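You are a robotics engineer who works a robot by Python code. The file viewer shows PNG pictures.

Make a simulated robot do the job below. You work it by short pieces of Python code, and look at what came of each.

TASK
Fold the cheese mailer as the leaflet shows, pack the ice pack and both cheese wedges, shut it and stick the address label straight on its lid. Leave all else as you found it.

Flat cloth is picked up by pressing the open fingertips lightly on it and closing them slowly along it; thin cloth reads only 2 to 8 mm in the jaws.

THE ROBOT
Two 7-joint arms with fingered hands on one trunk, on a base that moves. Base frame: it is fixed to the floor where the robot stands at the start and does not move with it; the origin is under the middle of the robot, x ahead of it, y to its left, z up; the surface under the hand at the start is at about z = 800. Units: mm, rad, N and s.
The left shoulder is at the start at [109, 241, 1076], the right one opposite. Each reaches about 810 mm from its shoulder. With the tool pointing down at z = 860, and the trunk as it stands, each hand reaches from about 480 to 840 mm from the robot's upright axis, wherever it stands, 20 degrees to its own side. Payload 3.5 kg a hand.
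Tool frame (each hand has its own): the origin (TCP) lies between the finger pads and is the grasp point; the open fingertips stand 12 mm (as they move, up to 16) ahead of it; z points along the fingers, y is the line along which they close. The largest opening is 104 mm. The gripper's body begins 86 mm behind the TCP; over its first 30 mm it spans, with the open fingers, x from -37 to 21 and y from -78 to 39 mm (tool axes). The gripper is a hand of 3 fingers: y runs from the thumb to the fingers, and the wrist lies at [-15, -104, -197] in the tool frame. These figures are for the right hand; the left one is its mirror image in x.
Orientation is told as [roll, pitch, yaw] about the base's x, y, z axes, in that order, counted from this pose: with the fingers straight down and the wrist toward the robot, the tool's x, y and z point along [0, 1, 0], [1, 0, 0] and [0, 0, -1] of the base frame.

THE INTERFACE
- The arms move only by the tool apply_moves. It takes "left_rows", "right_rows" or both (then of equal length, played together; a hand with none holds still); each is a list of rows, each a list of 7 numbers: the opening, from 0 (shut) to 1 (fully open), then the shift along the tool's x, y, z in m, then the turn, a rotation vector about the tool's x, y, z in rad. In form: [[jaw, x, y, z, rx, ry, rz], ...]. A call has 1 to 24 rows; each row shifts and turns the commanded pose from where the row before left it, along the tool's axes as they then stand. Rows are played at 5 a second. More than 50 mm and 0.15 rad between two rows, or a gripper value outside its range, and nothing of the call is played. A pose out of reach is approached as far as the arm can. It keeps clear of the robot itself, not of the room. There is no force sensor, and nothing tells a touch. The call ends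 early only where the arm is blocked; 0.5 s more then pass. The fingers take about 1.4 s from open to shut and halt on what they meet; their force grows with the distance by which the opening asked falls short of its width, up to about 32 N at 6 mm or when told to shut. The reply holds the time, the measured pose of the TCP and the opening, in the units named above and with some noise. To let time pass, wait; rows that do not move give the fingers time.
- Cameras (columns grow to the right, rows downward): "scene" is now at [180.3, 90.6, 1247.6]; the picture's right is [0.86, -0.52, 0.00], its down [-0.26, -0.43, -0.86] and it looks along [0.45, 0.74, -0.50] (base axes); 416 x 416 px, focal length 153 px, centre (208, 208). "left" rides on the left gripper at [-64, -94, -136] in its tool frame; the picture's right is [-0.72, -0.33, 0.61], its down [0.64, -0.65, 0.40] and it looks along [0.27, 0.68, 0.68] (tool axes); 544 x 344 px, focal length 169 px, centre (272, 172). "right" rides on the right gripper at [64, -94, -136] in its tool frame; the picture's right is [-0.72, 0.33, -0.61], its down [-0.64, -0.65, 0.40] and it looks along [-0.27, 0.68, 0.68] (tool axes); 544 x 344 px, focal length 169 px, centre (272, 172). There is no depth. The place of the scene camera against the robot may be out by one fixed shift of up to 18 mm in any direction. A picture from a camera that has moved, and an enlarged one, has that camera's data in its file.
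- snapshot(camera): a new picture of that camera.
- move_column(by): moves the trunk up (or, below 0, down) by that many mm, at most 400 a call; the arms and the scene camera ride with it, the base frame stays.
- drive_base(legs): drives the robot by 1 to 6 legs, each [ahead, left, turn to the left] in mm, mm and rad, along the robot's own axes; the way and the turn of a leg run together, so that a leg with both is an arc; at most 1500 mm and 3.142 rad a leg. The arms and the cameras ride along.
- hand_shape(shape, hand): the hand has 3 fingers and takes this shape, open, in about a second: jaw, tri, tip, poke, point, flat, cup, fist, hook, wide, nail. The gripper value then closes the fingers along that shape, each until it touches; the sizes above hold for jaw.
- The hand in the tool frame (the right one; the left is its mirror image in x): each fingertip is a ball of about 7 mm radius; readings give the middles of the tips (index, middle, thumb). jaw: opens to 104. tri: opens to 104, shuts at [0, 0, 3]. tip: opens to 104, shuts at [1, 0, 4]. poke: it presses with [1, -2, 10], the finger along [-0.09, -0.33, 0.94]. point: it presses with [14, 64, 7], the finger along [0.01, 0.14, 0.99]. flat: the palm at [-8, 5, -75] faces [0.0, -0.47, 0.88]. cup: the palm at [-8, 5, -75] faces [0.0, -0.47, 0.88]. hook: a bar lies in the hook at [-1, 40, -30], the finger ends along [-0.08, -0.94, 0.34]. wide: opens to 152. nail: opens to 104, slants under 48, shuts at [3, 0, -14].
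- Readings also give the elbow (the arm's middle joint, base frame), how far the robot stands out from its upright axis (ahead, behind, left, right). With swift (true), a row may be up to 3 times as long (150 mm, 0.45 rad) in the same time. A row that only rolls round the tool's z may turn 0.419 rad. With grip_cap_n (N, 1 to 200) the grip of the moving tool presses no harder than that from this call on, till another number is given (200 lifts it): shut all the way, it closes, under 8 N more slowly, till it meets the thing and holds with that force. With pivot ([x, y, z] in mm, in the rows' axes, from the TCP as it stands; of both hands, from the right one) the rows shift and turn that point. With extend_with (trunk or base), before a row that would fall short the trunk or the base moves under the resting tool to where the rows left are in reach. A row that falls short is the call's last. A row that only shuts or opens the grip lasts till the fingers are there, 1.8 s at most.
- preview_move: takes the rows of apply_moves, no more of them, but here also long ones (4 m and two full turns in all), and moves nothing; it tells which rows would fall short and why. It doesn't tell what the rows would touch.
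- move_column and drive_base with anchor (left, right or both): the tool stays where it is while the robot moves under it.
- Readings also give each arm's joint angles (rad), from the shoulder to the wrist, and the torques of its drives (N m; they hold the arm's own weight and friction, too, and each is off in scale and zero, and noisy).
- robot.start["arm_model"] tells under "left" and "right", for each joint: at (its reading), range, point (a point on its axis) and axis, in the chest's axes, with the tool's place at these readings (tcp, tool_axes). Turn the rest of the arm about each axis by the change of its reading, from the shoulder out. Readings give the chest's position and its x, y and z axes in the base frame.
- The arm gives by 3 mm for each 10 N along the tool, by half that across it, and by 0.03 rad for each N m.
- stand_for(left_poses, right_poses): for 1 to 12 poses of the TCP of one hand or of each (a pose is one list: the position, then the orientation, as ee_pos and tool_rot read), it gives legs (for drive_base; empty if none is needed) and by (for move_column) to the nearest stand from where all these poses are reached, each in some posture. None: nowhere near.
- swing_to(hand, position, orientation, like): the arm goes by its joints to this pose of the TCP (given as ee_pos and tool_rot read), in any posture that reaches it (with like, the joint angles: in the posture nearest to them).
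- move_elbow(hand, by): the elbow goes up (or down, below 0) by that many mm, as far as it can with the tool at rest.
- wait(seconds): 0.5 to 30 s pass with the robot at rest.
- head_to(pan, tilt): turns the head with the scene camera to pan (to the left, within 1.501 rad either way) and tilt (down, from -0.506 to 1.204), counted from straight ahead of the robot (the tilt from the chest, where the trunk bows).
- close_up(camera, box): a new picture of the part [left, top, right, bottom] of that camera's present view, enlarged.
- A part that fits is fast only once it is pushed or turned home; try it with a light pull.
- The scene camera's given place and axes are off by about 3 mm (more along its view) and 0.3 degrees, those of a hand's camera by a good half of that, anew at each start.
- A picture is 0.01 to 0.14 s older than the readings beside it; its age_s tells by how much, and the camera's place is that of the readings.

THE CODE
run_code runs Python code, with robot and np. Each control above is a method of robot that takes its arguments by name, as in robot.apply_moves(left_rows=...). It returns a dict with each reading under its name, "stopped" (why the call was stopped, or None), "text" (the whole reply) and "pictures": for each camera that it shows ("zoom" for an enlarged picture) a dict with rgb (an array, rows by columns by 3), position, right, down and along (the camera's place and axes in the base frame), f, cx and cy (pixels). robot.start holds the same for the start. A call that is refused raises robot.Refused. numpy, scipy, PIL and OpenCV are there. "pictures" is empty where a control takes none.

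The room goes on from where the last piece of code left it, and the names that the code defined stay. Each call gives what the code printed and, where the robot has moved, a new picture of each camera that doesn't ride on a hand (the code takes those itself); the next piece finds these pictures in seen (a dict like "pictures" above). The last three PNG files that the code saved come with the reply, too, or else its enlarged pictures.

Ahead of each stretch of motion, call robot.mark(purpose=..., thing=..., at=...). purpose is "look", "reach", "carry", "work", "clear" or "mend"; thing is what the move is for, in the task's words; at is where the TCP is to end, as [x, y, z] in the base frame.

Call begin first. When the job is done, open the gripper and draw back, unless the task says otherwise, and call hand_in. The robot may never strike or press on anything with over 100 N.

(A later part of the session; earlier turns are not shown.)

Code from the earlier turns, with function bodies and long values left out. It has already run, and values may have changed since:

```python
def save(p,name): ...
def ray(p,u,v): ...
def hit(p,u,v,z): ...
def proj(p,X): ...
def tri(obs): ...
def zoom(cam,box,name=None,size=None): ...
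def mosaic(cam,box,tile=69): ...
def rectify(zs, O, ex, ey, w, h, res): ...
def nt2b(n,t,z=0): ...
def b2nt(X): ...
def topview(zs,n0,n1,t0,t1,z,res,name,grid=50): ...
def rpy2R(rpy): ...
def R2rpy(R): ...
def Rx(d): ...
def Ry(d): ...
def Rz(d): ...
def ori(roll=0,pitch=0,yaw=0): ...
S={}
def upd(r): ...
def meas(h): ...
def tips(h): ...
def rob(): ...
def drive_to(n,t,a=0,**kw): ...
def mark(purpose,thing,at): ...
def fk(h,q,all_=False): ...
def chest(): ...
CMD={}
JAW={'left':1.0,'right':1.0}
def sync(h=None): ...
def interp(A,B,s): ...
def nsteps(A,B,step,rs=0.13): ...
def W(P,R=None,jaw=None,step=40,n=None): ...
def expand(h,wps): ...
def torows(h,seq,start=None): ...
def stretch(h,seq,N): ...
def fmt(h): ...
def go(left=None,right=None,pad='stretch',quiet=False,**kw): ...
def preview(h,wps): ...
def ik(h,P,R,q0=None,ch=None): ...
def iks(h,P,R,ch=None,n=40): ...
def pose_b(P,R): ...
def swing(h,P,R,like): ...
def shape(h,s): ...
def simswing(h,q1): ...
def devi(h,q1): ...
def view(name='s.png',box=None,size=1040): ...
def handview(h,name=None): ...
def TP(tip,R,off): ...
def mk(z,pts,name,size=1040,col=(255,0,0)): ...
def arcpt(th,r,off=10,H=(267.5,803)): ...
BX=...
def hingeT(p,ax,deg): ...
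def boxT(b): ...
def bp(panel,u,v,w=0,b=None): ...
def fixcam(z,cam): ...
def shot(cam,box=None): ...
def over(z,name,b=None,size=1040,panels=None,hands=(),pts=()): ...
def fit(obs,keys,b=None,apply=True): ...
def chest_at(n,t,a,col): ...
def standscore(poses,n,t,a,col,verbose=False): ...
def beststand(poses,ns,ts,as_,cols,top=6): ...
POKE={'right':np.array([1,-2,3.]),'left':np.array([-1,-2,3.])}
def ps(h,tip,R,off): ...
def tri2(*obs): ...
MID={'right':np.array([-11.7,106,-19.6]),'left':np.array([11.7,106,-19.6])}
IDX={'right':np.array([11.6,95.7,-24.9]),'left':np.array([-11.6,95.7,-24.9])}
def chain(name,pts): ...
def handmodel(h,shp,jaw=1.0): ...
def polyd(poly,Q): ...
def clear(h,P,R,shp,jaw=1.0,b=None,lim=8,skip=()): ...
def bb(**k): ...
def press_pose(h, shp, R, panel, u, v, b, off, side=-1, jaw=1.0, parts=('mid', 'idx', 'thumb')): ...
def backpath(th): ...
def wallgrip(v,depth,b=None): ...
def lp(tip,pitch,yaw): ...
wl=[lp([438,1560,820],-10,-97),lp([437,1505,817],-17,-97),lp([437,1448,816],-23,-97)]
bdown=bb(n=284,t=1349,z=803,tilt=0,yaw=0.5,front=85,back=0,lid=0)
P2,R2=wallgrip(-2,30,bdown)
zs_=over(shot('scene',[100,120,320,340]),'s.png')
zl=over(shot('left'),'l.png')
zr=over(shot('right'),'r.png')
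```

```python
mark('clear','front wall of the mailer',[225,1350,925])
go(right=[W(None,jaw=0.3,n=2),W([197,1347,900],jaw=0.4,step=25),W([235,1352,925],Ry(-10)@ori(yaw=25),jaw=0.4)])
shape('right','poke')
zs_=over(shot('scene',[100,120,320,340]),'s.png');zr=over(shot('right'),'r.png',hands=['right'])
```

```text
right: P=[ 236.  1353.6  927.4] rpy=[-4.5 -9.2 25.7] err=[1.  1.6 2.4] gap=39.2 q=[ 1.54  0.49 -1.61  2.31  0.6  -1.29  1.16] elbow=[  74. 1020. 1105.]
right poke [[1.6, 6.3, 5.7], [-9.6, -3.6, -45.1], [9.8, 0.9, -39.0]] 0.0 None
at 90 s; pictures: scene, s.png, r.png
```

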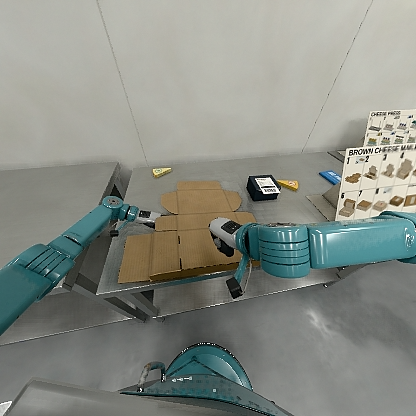

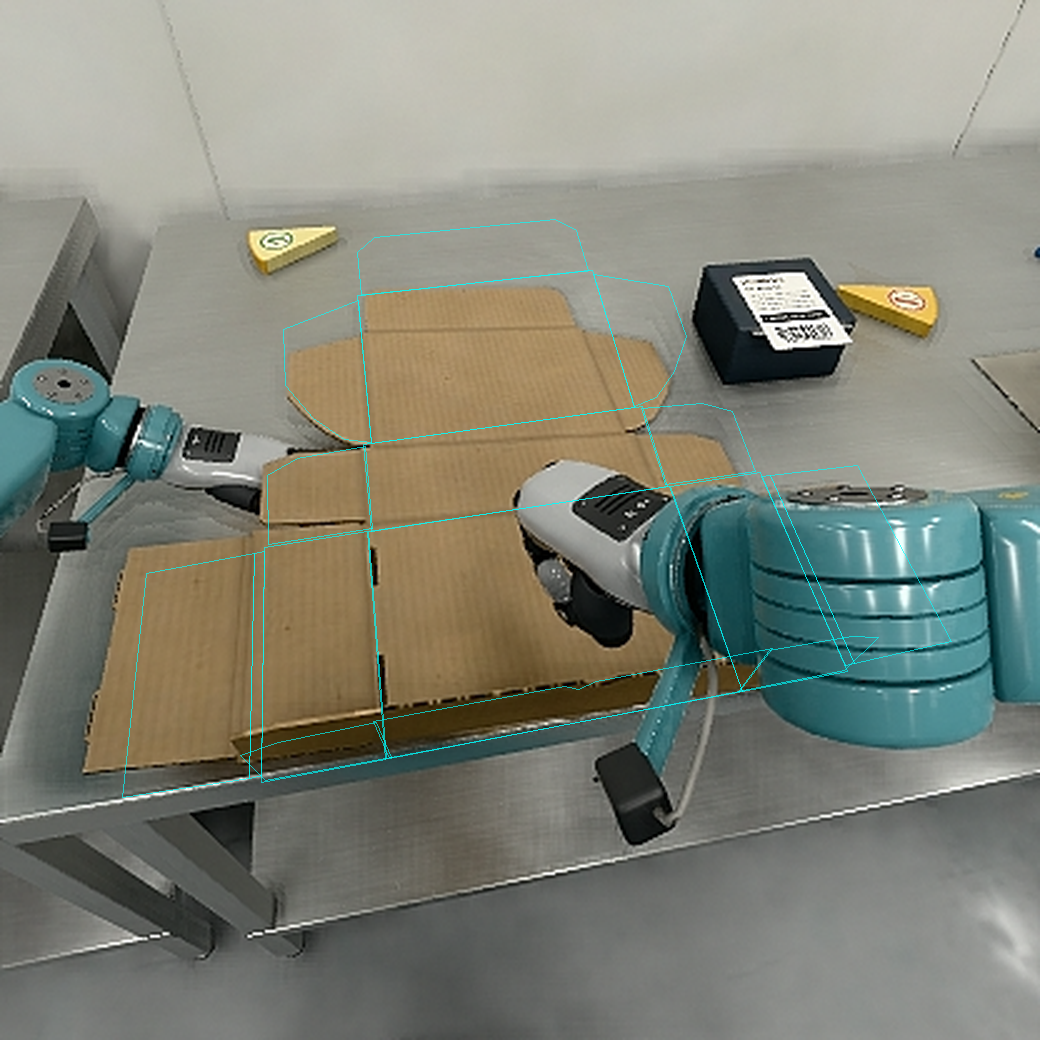

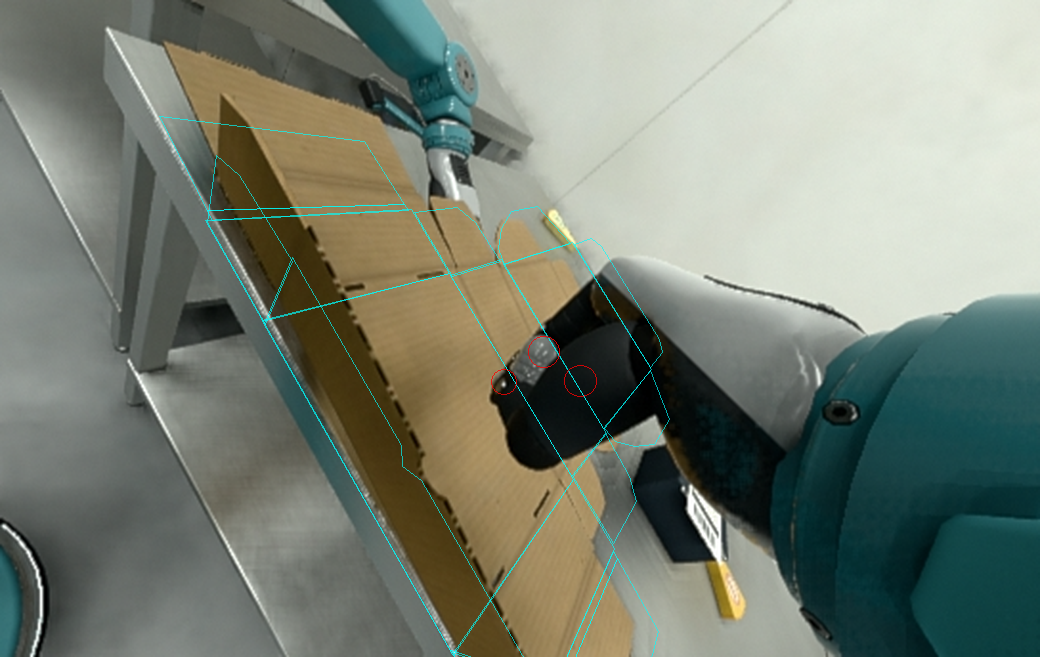

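```python
RH1=Ry(-14)@ori(yaw=55)
tipH=np.array([296,1378,810.])
mark('work','floor of the mailer',tipH)
go(right=[W(TP([285,1375,880],RH1,POKE['right']),RH1),W(TP([294,1378,845],RH1,POKE['right']),RH1,step=25),W(TP(tipH+[0,0,-2],RH1,POKE['right']),RH1,step=10)])
print(S['right_fingertips'],tips('right')[0],S['right_joint torques'],S['left_joint torques'],fmt('left'),S['left_fingertips'])
BX.update(n=286,t=1349,z=803,tilt=0,yaw=0.5,front=80,back=22,lid=0)
zs_=over(shot('scene',[100,120,320,340]),'s.png');zl=over(shot('left'),'l.png');zr=over(shot('right'),'r.png',hands=['right'])
```

```text
right: P=[ 297.8 1382.6  819. ] rpy=[-11.7  -8.4  56.1] err=[0.6 3.5 7.6] gap=0.0 q=[ 1.46  0.39 -1.8   1.82  0.66 -0.64  0.51] elbow=[  88. 1046. 1076.]
[[2.8, -2.3, 1.4], [-9.3, -4.0, -46.9], [6.0, -2.5, -40.6]] [ 294.636 1382.292  816.745] [4.49, 0.7, -0.41, 1.56, 0.54, -0.9, 0.08] [11.58, 5.19, 4.28, 3.23, 2.96, -0.33, 0.16] left: P=[ 435.6 1539.2  754.3] rpy=[  0.  -22.7 -97.2] err=[-0.7  0.5 -2.2] gap=95.9 q=[ 0.87  0.57 -0.61  0.82  1.88 -1.33 -1.69] elbow=[ 207. 1760.  977.] [[-11.7, 93.7, -22.2], [10.5, 106.1, -19.2], [-40.0, 56.0, -46.9]]
at 92 s; pictures: scene, s.png, l.png, r.png
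```

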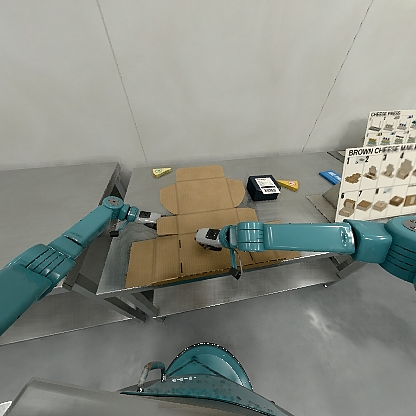

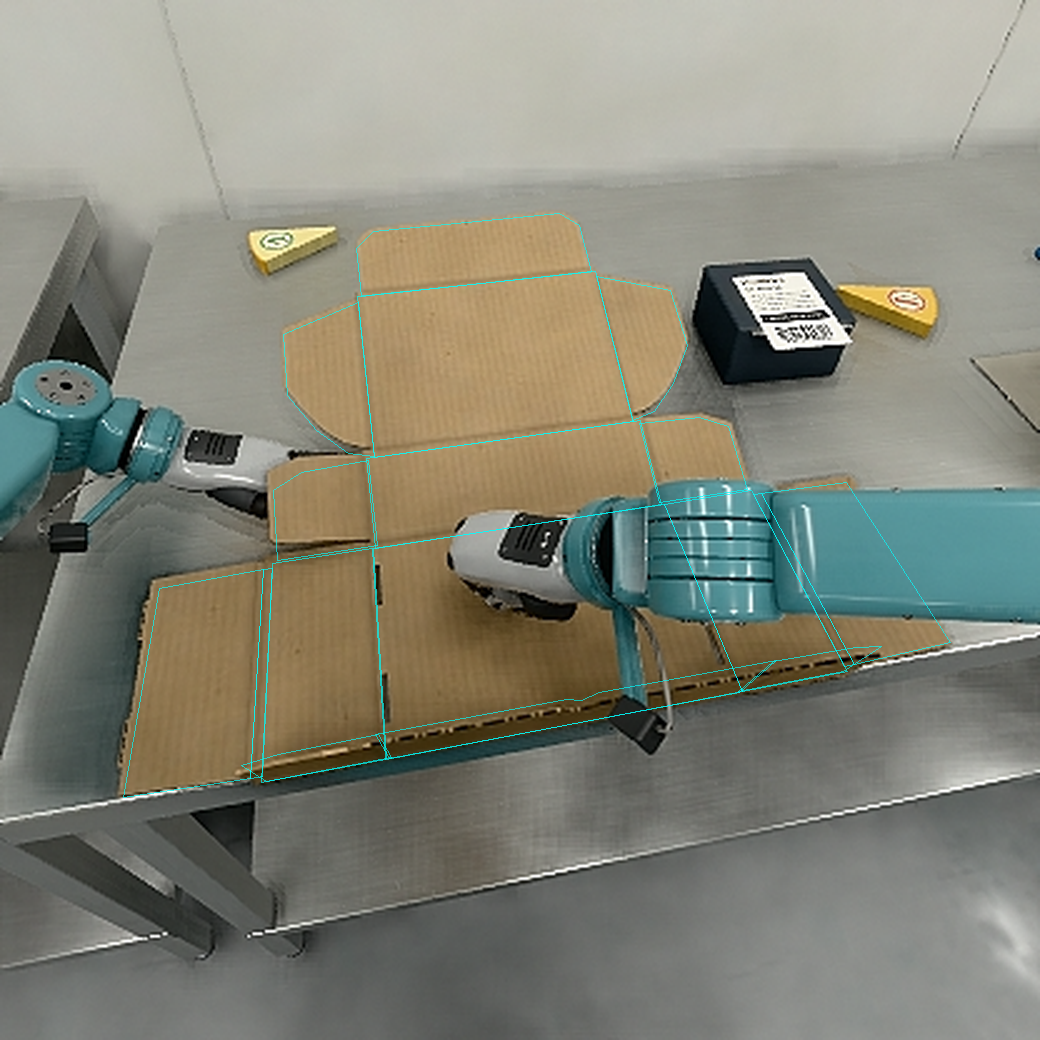

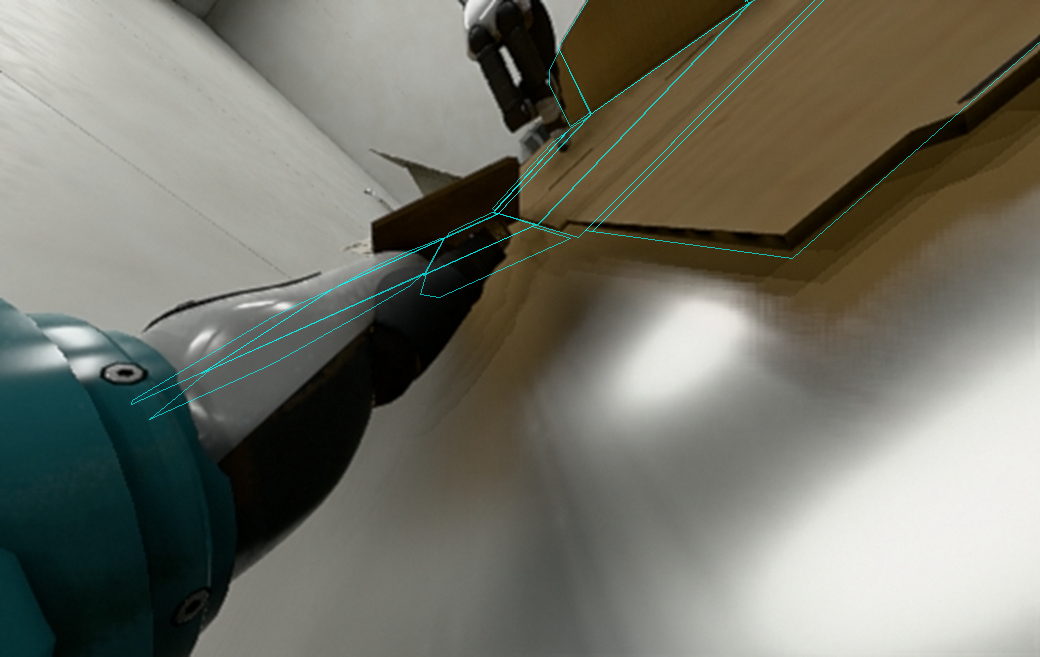

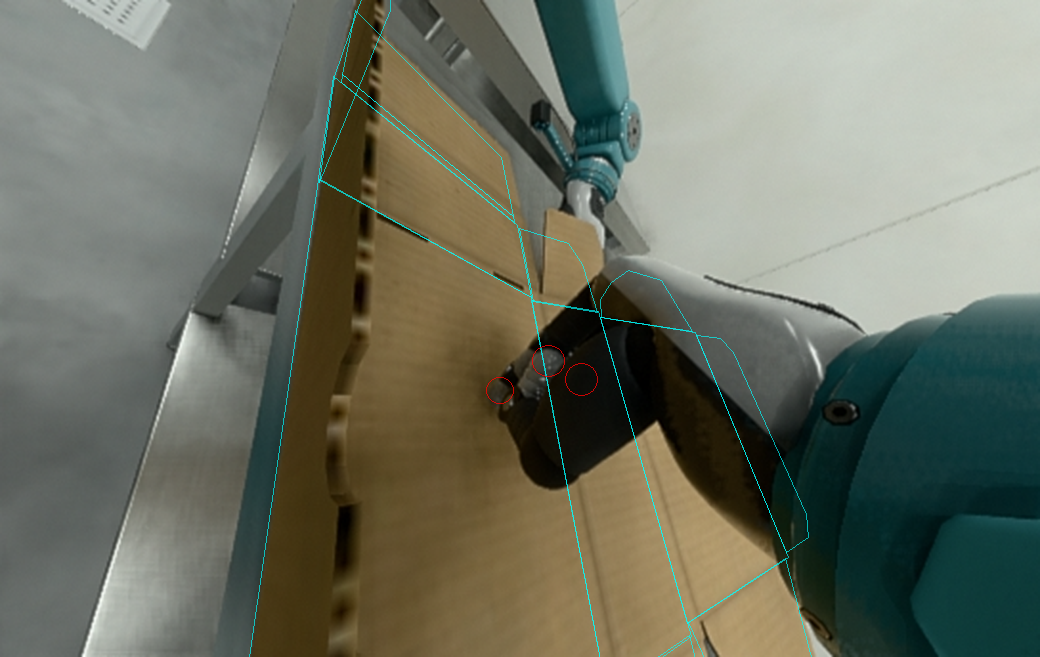

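```python
BX.update(n=286,t=1349,z=803,tilt=0,yaw=0.5,front=78,back=22,lid=0)
def backpath(th):
    yaw=np.interp(th,[22,45,80,125],[-97,-105,-116,-120]);pitch=np.interp(th,[22,45,70,100],[-23,-22,-10,3]);v=np.interp(th,[22,70,110],[100,95,80]);r=np.interp(th,[22,60,90,125],[72,72,62,56])
    R=ori(pitch=pitch,yaw=yaw+BX['yaw']);b=bb(back=th)
    return press_pose('left','flat',R,'back',84+r,v,b,MID['left'],parts=('mid','idx')),R,b
wl=[W(*backpath(t)[:2],step=12) for t in(30,42,54,66,78)]
for w in wl: print((w['P']+w['R']@MID['left']).round(0),ik('left',w['P'],w['R'])[0])
preview('left',wl)
mark('work','back wall of the mailer',wl[-1]['P'])
go(right=[W(TP(tipH+[0,0,-13],RH1,POKE['right']),RH1,step=6)])
print(tips('right')[0],S['right_joint torques'])
go(left=wl)
print(tips('right')[0],S['right_joint torques'],S['left_joint torques'],S['left_fingertips'])
BX['back']=75
zs_=over(shot('scene',[100,100,320,320]),'s.png');zl=over(shot('left'),'l.png');zr=over(shot('right'),'r.png',hands=['right'])
```

```text
[ 442. 1450.  821.] [ 0.956  0.529 -0.609  0.675  1.862 -1.412 -1.754]
[ 439. 1448.  833.] [ 1.054  0.505 -0.694  0.568  1.891 -1.484 -1.811]
[ 433. 1447.  846.] [ 1.113  0.545 -0.814  0.658  1.907 -1.492 -1.746]
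[ 423. 1446.  856.] [ 1.171  0.602 -0.939  0.802  1.908 -1.48  -1.656]
[ 409. 1442.  862.] [ 1.233  0.64  -1.05   0.926  1.897 -1.469 -1.583]
left every row is in reach
left fingertips at the last pose, as now bent (base frame): [[-41.0, 1513.0, 863.0], [-20.0, 1498.0, 862.0], [-63.0, 1558.0, 883.0]]
right: P=[ 298.7 1383.5  812.6] rpy=[-11.9  -8.7  56.3] err=[ 1.5  4.4 12.2] gap=0.0 q=[ 1.44  0.39 -1.8   1.81  0.65 -0.62  0.51] elbow=[  82. 1045. 1071.]
[ 295.537 1383.174  810.329] [1.18, 0.48, -3.25, 0.64, 0.99, -1.62, 0.08]
left: P=[ 443.3 1539.4  833.5] rpy=[   0.2   -6.6 -114.7] err=[ 1.3 -1.1  3.1] gap=0.0 q=[ 1.13  0.58 -0.77  0.93  1.68 -1.58 -1.56] elbow=[ 246. 1748. 1025.]
[ 296.175 1381.41   808.627] [1.4, -0.1, -2.58, 0.49, 0.76, -1.12, 0.11] [9.53, 2.05, 2.97, 2.06, 1.38, -0.59, -0.11] [[-11.3, 100.3, -30.1], [11.4, 106.4, -19.9], [-39.6, 57.1, -46.8]]
at 96 s; pictures: scene, s.png, l.png, r.png
```

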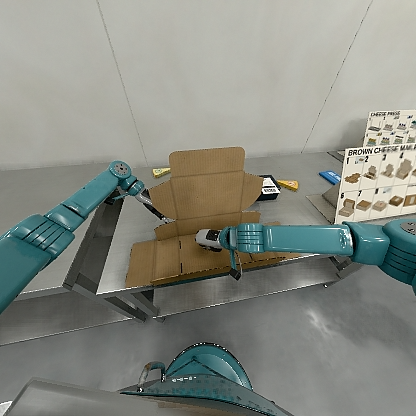

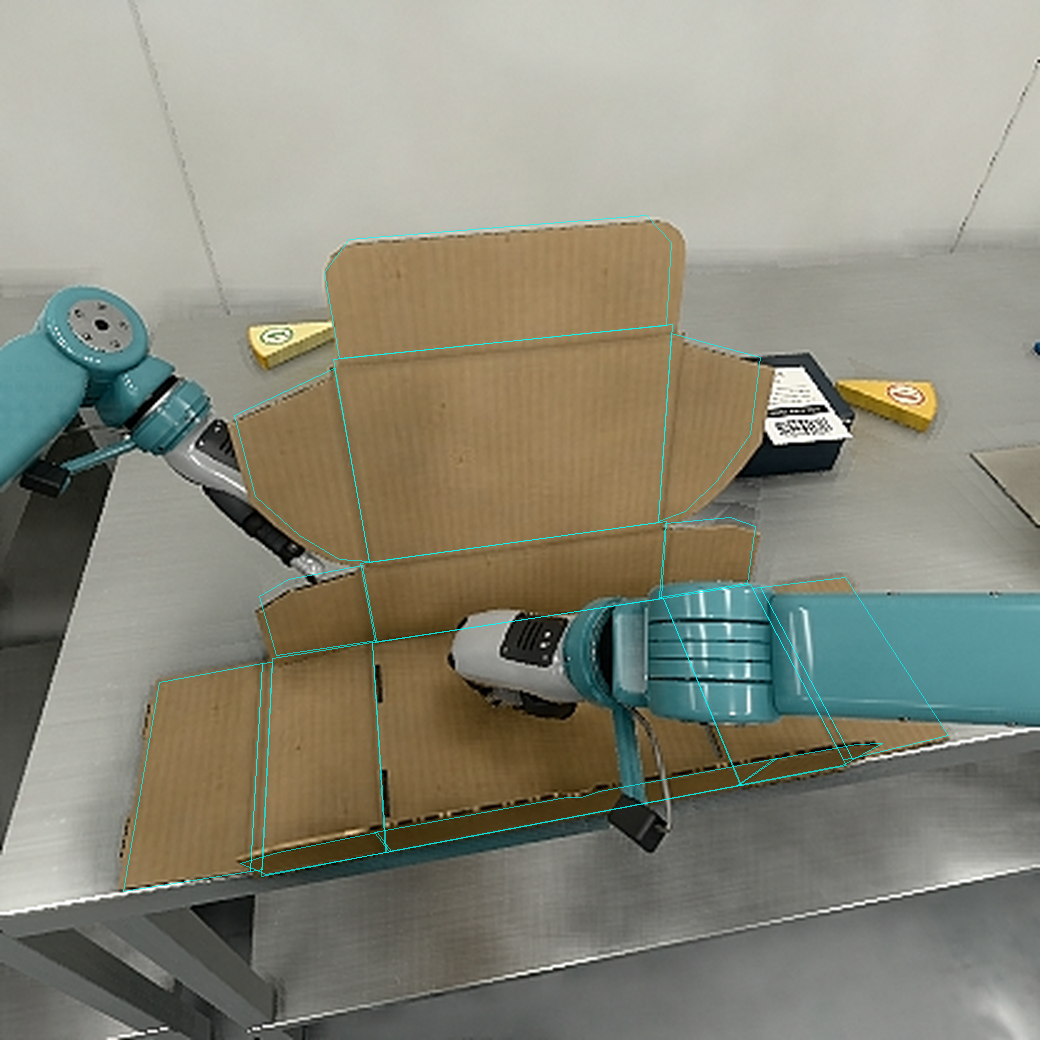

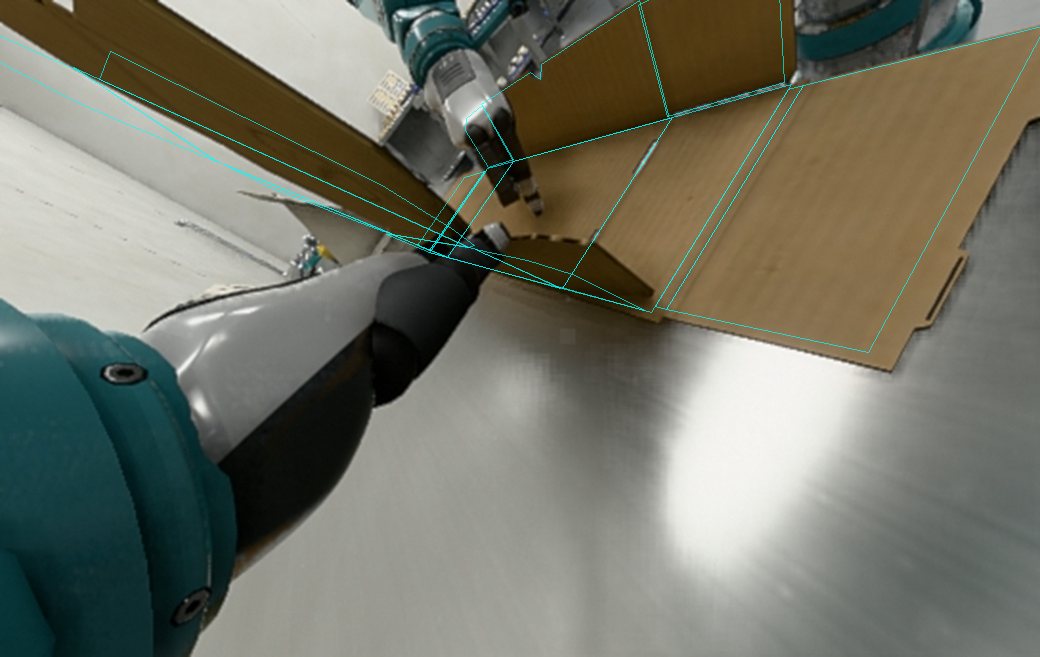

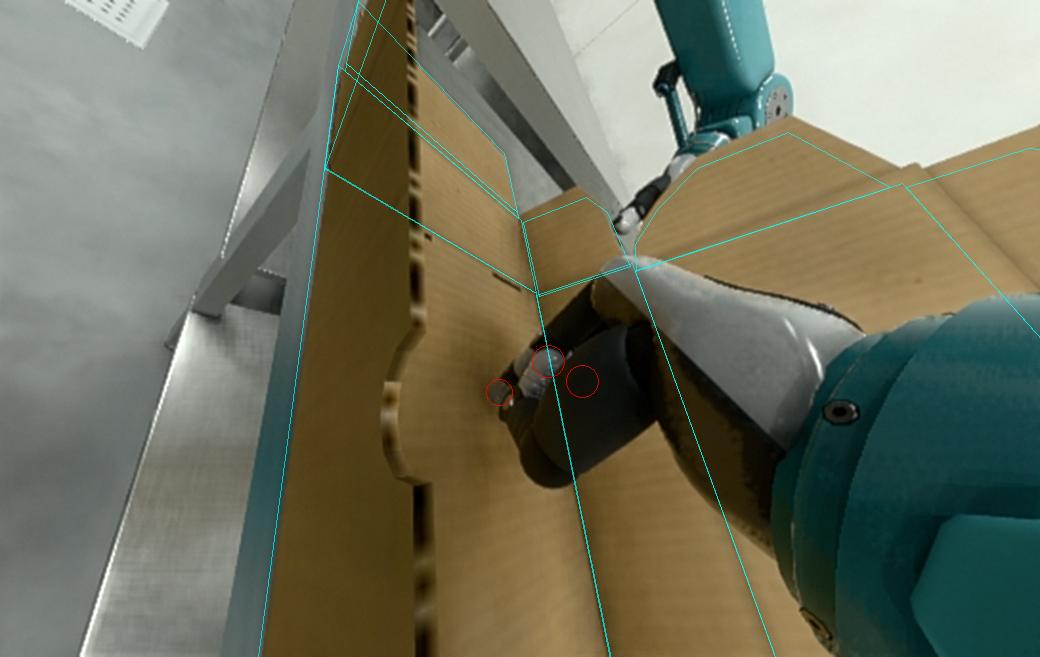

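```python
RH2=Ry(-31)@ori(yaw=58)
wl=[W(*backpath(t)[:2],step=14) for t in(88,98,108,118,127)]
PH2=TP(tipH+[-1,0,-11],RH2,POKE['right'])
print(clear('right',PH2+[0,0,11],RH2,'poke',b=bb(back=126),lim=12,skip=['base']))
print(clear('left',wl[-1]['P'],wl[-1]['R'],'flat',b=bb(back=127)))
r1=preview('left',wl);r2=preview('right',[W(PH2,RH2)])
assert 'every row' in r1['text'] and 'every row' in r2['text']
mark('work','back wall of the mailer',wl[-1]['P'])
go(left=wl,right=[W(PH2,RH2,n=6)],pad='hold')
print(tips('right')[0],S['right_joint torques'],S['left_joint torques'],S['left_fingertips'])
BX['back']=122
zs_=over(shot('scene',[100,130,320,350]),'s.png');zl=over(shot('left'),'l.png');zr=over(shot('right'),'r.png',hands=['right'])
```

```text
palm/lid:10 mid/lid:12 idx/TABLE:3
idx/back:-0 idx/lid:4
left every row is in reach
left fingertips at the last pose, as now bent (base frame): [[-93.0, 1480.0, 869.0], [-73.0, 1469.0, 859.0], [-112.0, 1527.0, 889.0]]
right every row is in reach
right fingertips at the last pose, as now bent (base frame): [[-112.0, 1408.0, 799.0], [-128.0, 1394.0, 846.0], [-138.0, 1400.0, 835.0]]
left: P=[ 394.  1525.1  846.7] rpy=[   0.2    2.7 -119. ] err=[ 1.1 -3.2  1.8] gap=0.0 q=[ 1.09  0.69 -0.86  1.38  1.61 -1.54 -1.28] elbow=[ 236. 1777. 1024.]
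right: P=[ 292.8 1382.3  809.9] rpy=[-27.2 -16.2  62.3] err=[-2.3  3.1  7.3] gap=0.0 q=[ 1.23  0.47 -1.72  1.93  0.11 -0.66  0.58] elbow=[  48. 1035. 1020.]
[ 298.301 1388.243  806.984] [4.05, 1.02, 0.16, -0.37, 0.46, -0.63, 0.1] [7.91, 2.57, 3.13, 1.84, 1.15, -0.4, -0.06] [[-13.2, 95.7, -23.1], [11.4, 106.4, -19.9], [-39.2, 58.5, -48.9]]
at 98 s; pictures: scene, s.png, l.png, r.png
```

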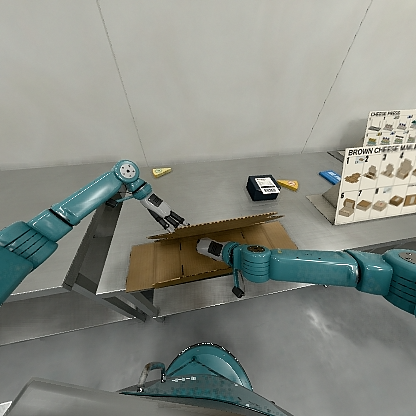

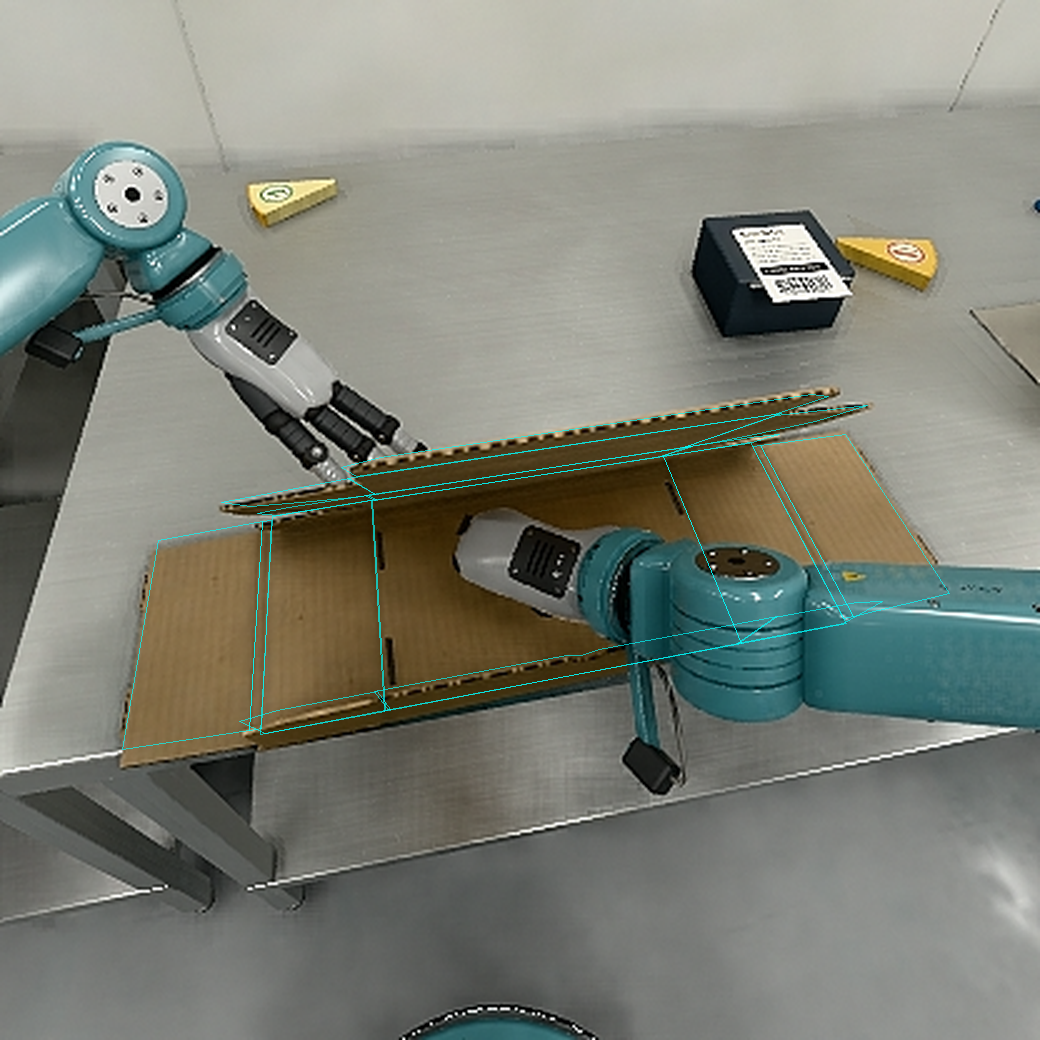

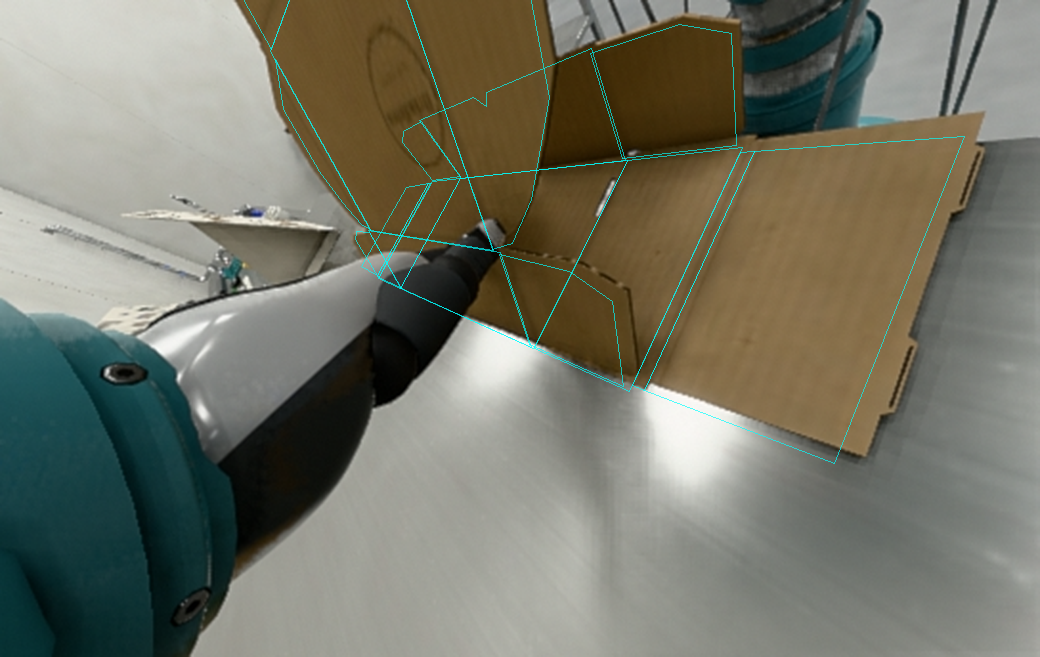

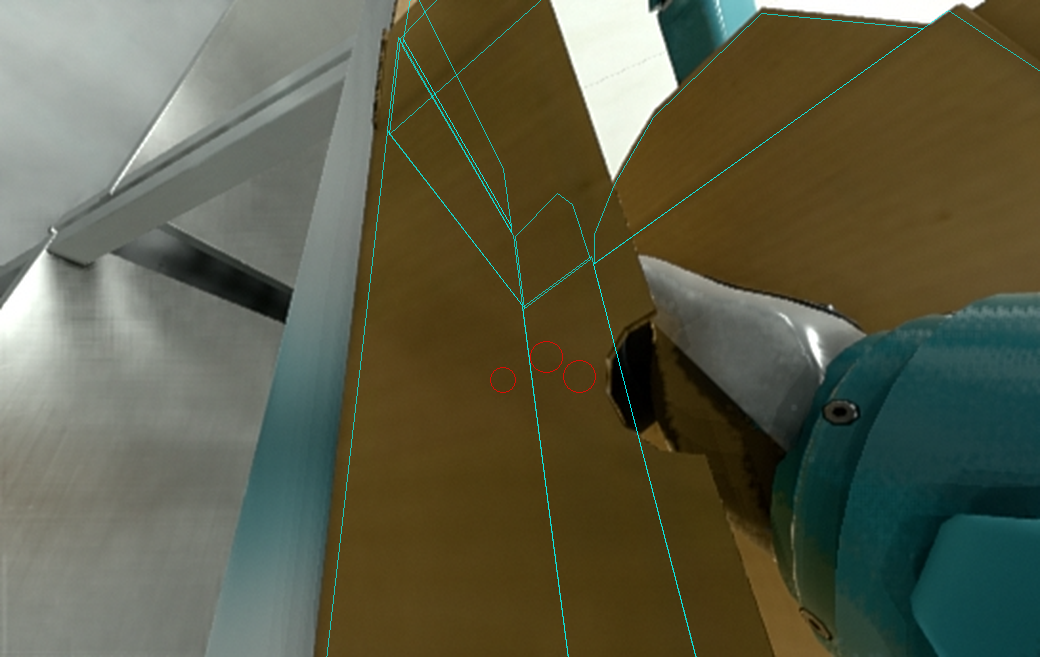

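```python
P_,R_=CMD['left'];nb=np.array([-np.sin(np.radians(127)),0,np.cos(np.radians(127))])
go(left=[W(P_+nb*7,n=2),W(P_+nb*7,n=4)])
BX.update(n=281,t=1350,yaw=1.2,back=126)
zl0=over(shot('left'),'l0.png')
mark('clear','back wall of the mailer',backpath(70)[0])
go(left=[W(*backpath(t)[:2],step=18) for t in(115,100,85,68)],right=[W(TP(tipH+[-1,0,-7],RH1,POKE['right']),RH1,n=6)])
print(tips('right')[0])
BX['back']=85
zs_=over(shot('scene',[100,100,320,320]),'s.png');zl=over(shot('left'),'l.png')
```

```text
left: P=[ 388.8 1527.3  842.3] rpy=[   0.1    2.6 -119.1] err=[ 1.5 -1.   1.6] gap=95.9 q=[ 1.07  0.7  -0.86  1.4   1.61 -1.53 -1.28] elbow=[ 234. 1781. 1025.]
left: P=[ 440.  1545.5  817.4] rpy=[   0.3  -11.1 -111. ] err=[ 0.7 -0.4 -0.3] gap=0.0 q=[ 1.07  0.61 -0.74  0.92  1.75 -1.53 -1.58] elbow=[ 239. 1756. 1017.]
right: P=[ 297.7 1382.8  813.9] rpy=[-11.5  -8.7  56.1] err=[1.5 3.8 7.5] gap=0.0 q=[ 1.44  0.39 -1.8   1.81  0.65 -0.63  0.52] elbow=[  85. 1047. 1071.]
[ 297.605 1385.259  809.478]
at 101 s; pictures: scene, l0.png, s.png, l.png
```

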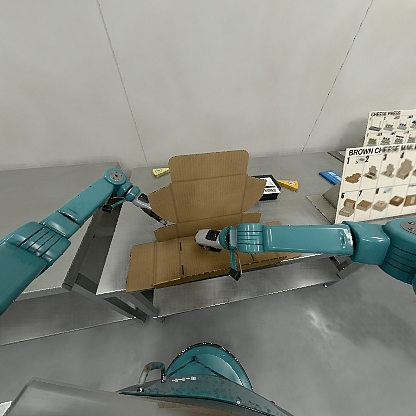

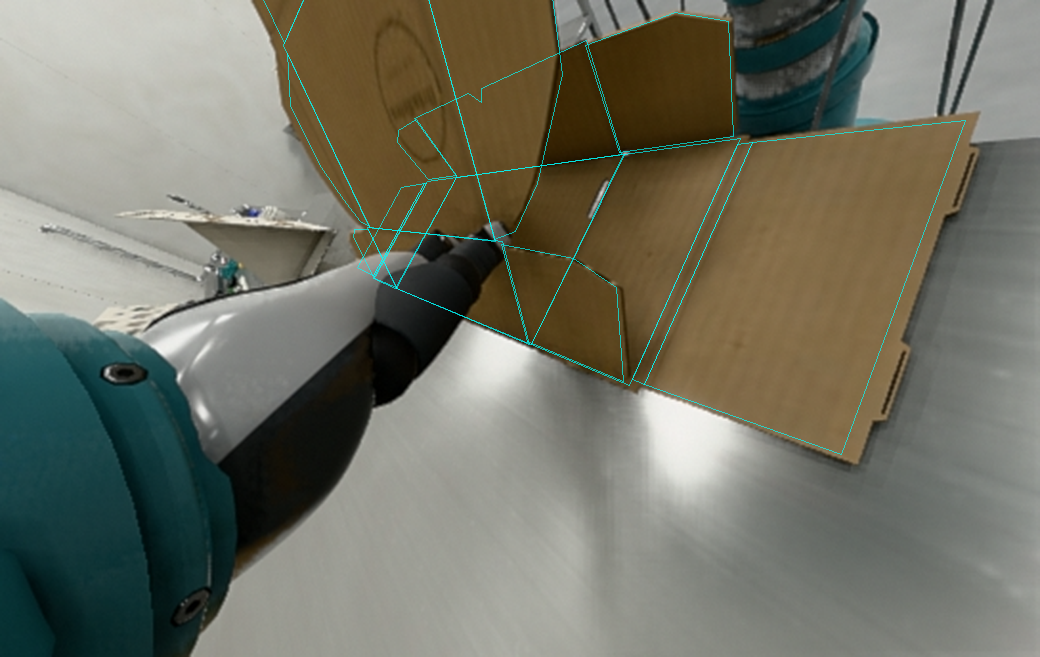

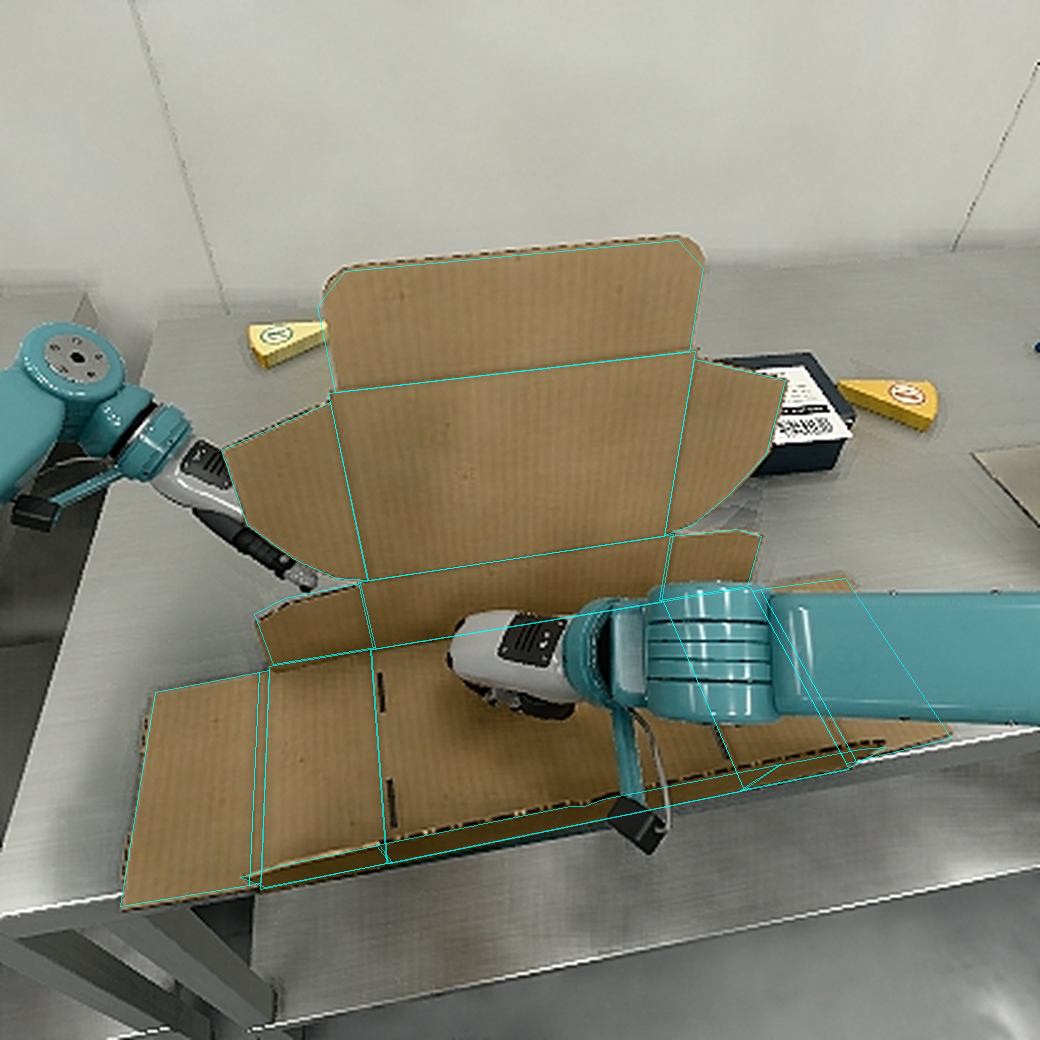

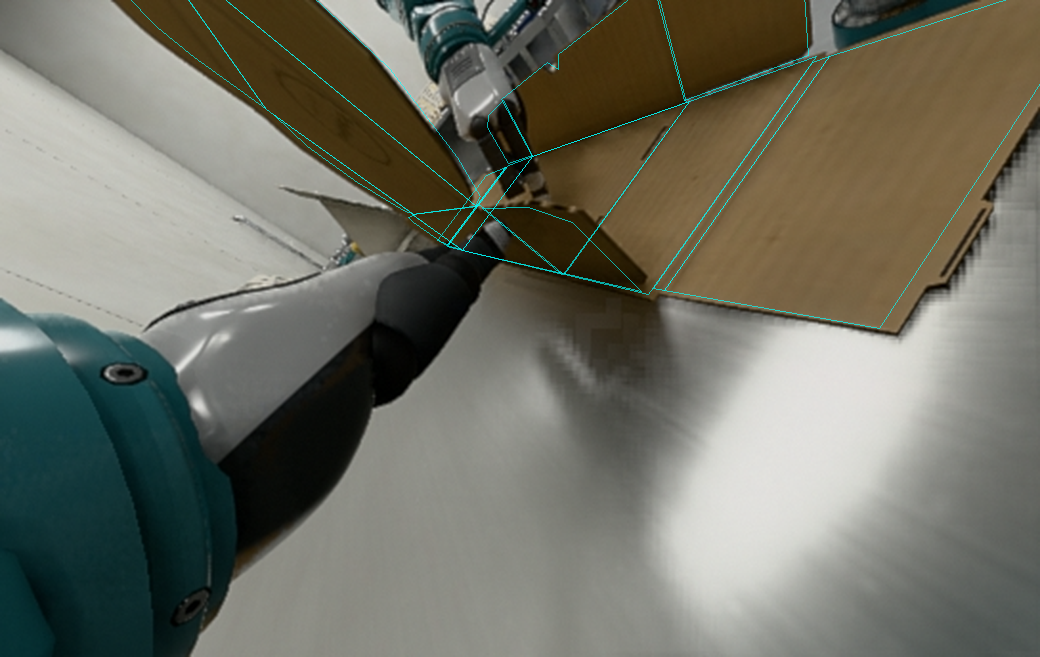

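```python
BX.update(n=281.5,t=1350,yaw=1.2,back=85,front=79,eBL=4)
def earpose(h,shp,ear,phi,R,off,r=62,hgt=42,b=None,parts=('mid','idx')):
    b=dict(b or BX);b[ear]=phi;s=1 if ear[2]=='L' else -1;u=(84+hgt)*(1 if ear[1]=='B' else -1)
    return press_pose(h,shp,R,ear,u,s*(121.5+r),b,off,parts=parts),R,b
def show(h,shp,P,R,b,lab='',jaw=1,lim=5,skip=()):
    q,e,el=ik(h,P,R);print(lab,P.round(0),'ik%.0f'%e,q.round(1),clear(h,P,R,shp,jaw,b=b,lim=lim,skip=skip))
RE=ori(pitch=-5,yaw=-100)
for phi in(0,20,45,70,95,115,128):
    show('left','flat',*earpose('left','flat','eBL',phi,RE,IDX['left'] if phi<45 else MID['left'],r=60),lab=phi)
RE2=ori(pitch=-5,yaw=-92)
for phi in(0,20,45,70,95,115,128):
    show('left','flat',*earpose('left','flat','eFL',phi,RE2,MID['left'],r=56,b=bb(eBL=85)),lab=phi)
print('holder',clear('right',*meas('right'),'poke',b=bb(eBL=128,eFL=128),lim=25,skip=['base']))
```

```text
0 [ 403. 1623.  811.] ik0 [ 0.9  1.  -0.8  1.4  1.8 -1.3 -1.3] idx/eBL:0
20 [ 382. 1623.  813.] ik0 [ 0.8  1.  -0.7  1.5  1.8 -1.3 -1.3] idx/eBL:-0
45 [ 337. 1626.  819.] ik0 [ 0.6  1.1 -0.6  1.7  1.8 -1.2 -1.2] mid/eBL:0 idx/eBL:-2
70 [ 320. 1606.  821.] ik0 [ 0.6  1.1 -0.6  1.8  1.8 -1.1 -1.1] mid/eBL:-0
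95 [ 313. 1581.  821.] ik0 [ 0.6  1.1 -0.7  1.9  1.7 -1.1 -1. ] mid/eBL:0
115 [ 315. 1560.  821.] ik0 [ 0.7  1.  -0.7  1.8  1.7 -1.1 -1. ] mid/eBL:-0
128 [ 321. 1547.  821.] ik0 [ 0.7  1.  -0.7  1.8  1.7 -1.1 -1. ] mid/eBL:0
0 [ 165. 1629.  813.] ik0 [ 0.6  1.6 -1.2  2.4  1.7 -0.4 -0.9] mid/eFL:-0
20 [ 187. 1630.  817.] ik0 [ 0.7  1.6 -1.2  2.3  1.8 -0.5 -1. ] mid/eFL:-0
45 [ 210. 1621.  822.] ik0 [ 0.7  1.6 -1.1  2.3  1.8 -0.6 -0.9] mid/eFL:0
70 [ 227. 1603.  825.] ik0 [ 0.6  1.5 -1.   2.2  1.7 -0.6 -0.8] mid/eFL:-0
95 [ 234. 1580.  826.] ik0 [ 0.6  1.4 -0.9  2.2  1.6 -0.7 -0.7] mid/eFL:0
115 [ 233. 1560.  826.] ik0 [ 0.5  1.2 -0.7  2.2  1.5 -0.8 -0.6] mid/eFL:-0 idx/eFL:2
128 [ 231. 1551.  825.] ik0 [ 0.4  1.2 -0.7  2.2  1.4 -0.9 -0.6] mid/eFL:4 idx/eFL:-0
holder cam/front:23 palm/eBL:23 mid/eBL:18 idx/eBL:12 idx/TABLE:3
at 101 s; pictures: none, as the robot has not moved
```

```python
def chk(h,wps,shp,b=None,lim=3,skip=(),start=None):
    old=(CMD[h],JAW[h])
    if start is not None: CMD[h]=start
    seq=expand(h,[dict(w,step=10) for w in wps]);CMD[h]=old[0];worst={}
    for i,(P,R,j) in enumerate(seq):
        for it in clear(h,P,R,shp,j,b=b,lim=lim,skip=skip).split():
            k,v=it.split(':');v=float(v)
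            if k not in worst or v<worst[k][0]: worst[k]=(v,f'{i+1}/{len(seq)}')
    print('chk',h,worst)
e0=[earpose('left','flat','eBL',phi,RE,IDX['left'] if phi<30 else MID['left'],r=60)[:2] for phi in(0,20,45,70,95,115,130)]
app=[W(CMD['left'][0]+[0,70,0],step=36),W(e0[0][0]+[10,5,0],RE)]
chk('left',app,'flat')
sweep=[W(P,R,step=16) for P,R in e0]
out=[W(e0[4][0]+[0,6,0],step=20),W(e0[3][0]+[-12,22,0],step=24)]
mark('work','left back ear',e0[-1][0])
go(left=app+sweep+[W(None,n=3)])
BX['eBL']=127;zl0=over(shot('left'),'l0.png')
mark('clear','left back ear',out[-1]['P'])
go(left=out)
BX['eBL']=85
zs_=over(shot('scene',[110,170,260,320]),'s.png');zl=over(shot('left'),'l.png')
```

```text
chk left {}
left: P=[ 320.6 1545.3  820. ] rpy=[   0.5   -5.2 -100.2] err=[-1.  -0.4 -0.6] gap=95.9 q=[ 0.7   0.97 -0.73  1.82  1.64 -1.13 -0.97] elbow=[ 162. 1864. 1010.]
left: P=[ 307.3 1626.3  818.9] rpy=[   0.5   -5.2 -100.2] err=[-0.5 -2.1 -1.8] gap=95.9 q=[ 0.51  1.2  -0.61  1.84  1.85 -1.08 -1.2 ] elbow=[ 129. 1917. 1055.]
at 107 s; pictures: scene, l0.png, s.png, l.png
```

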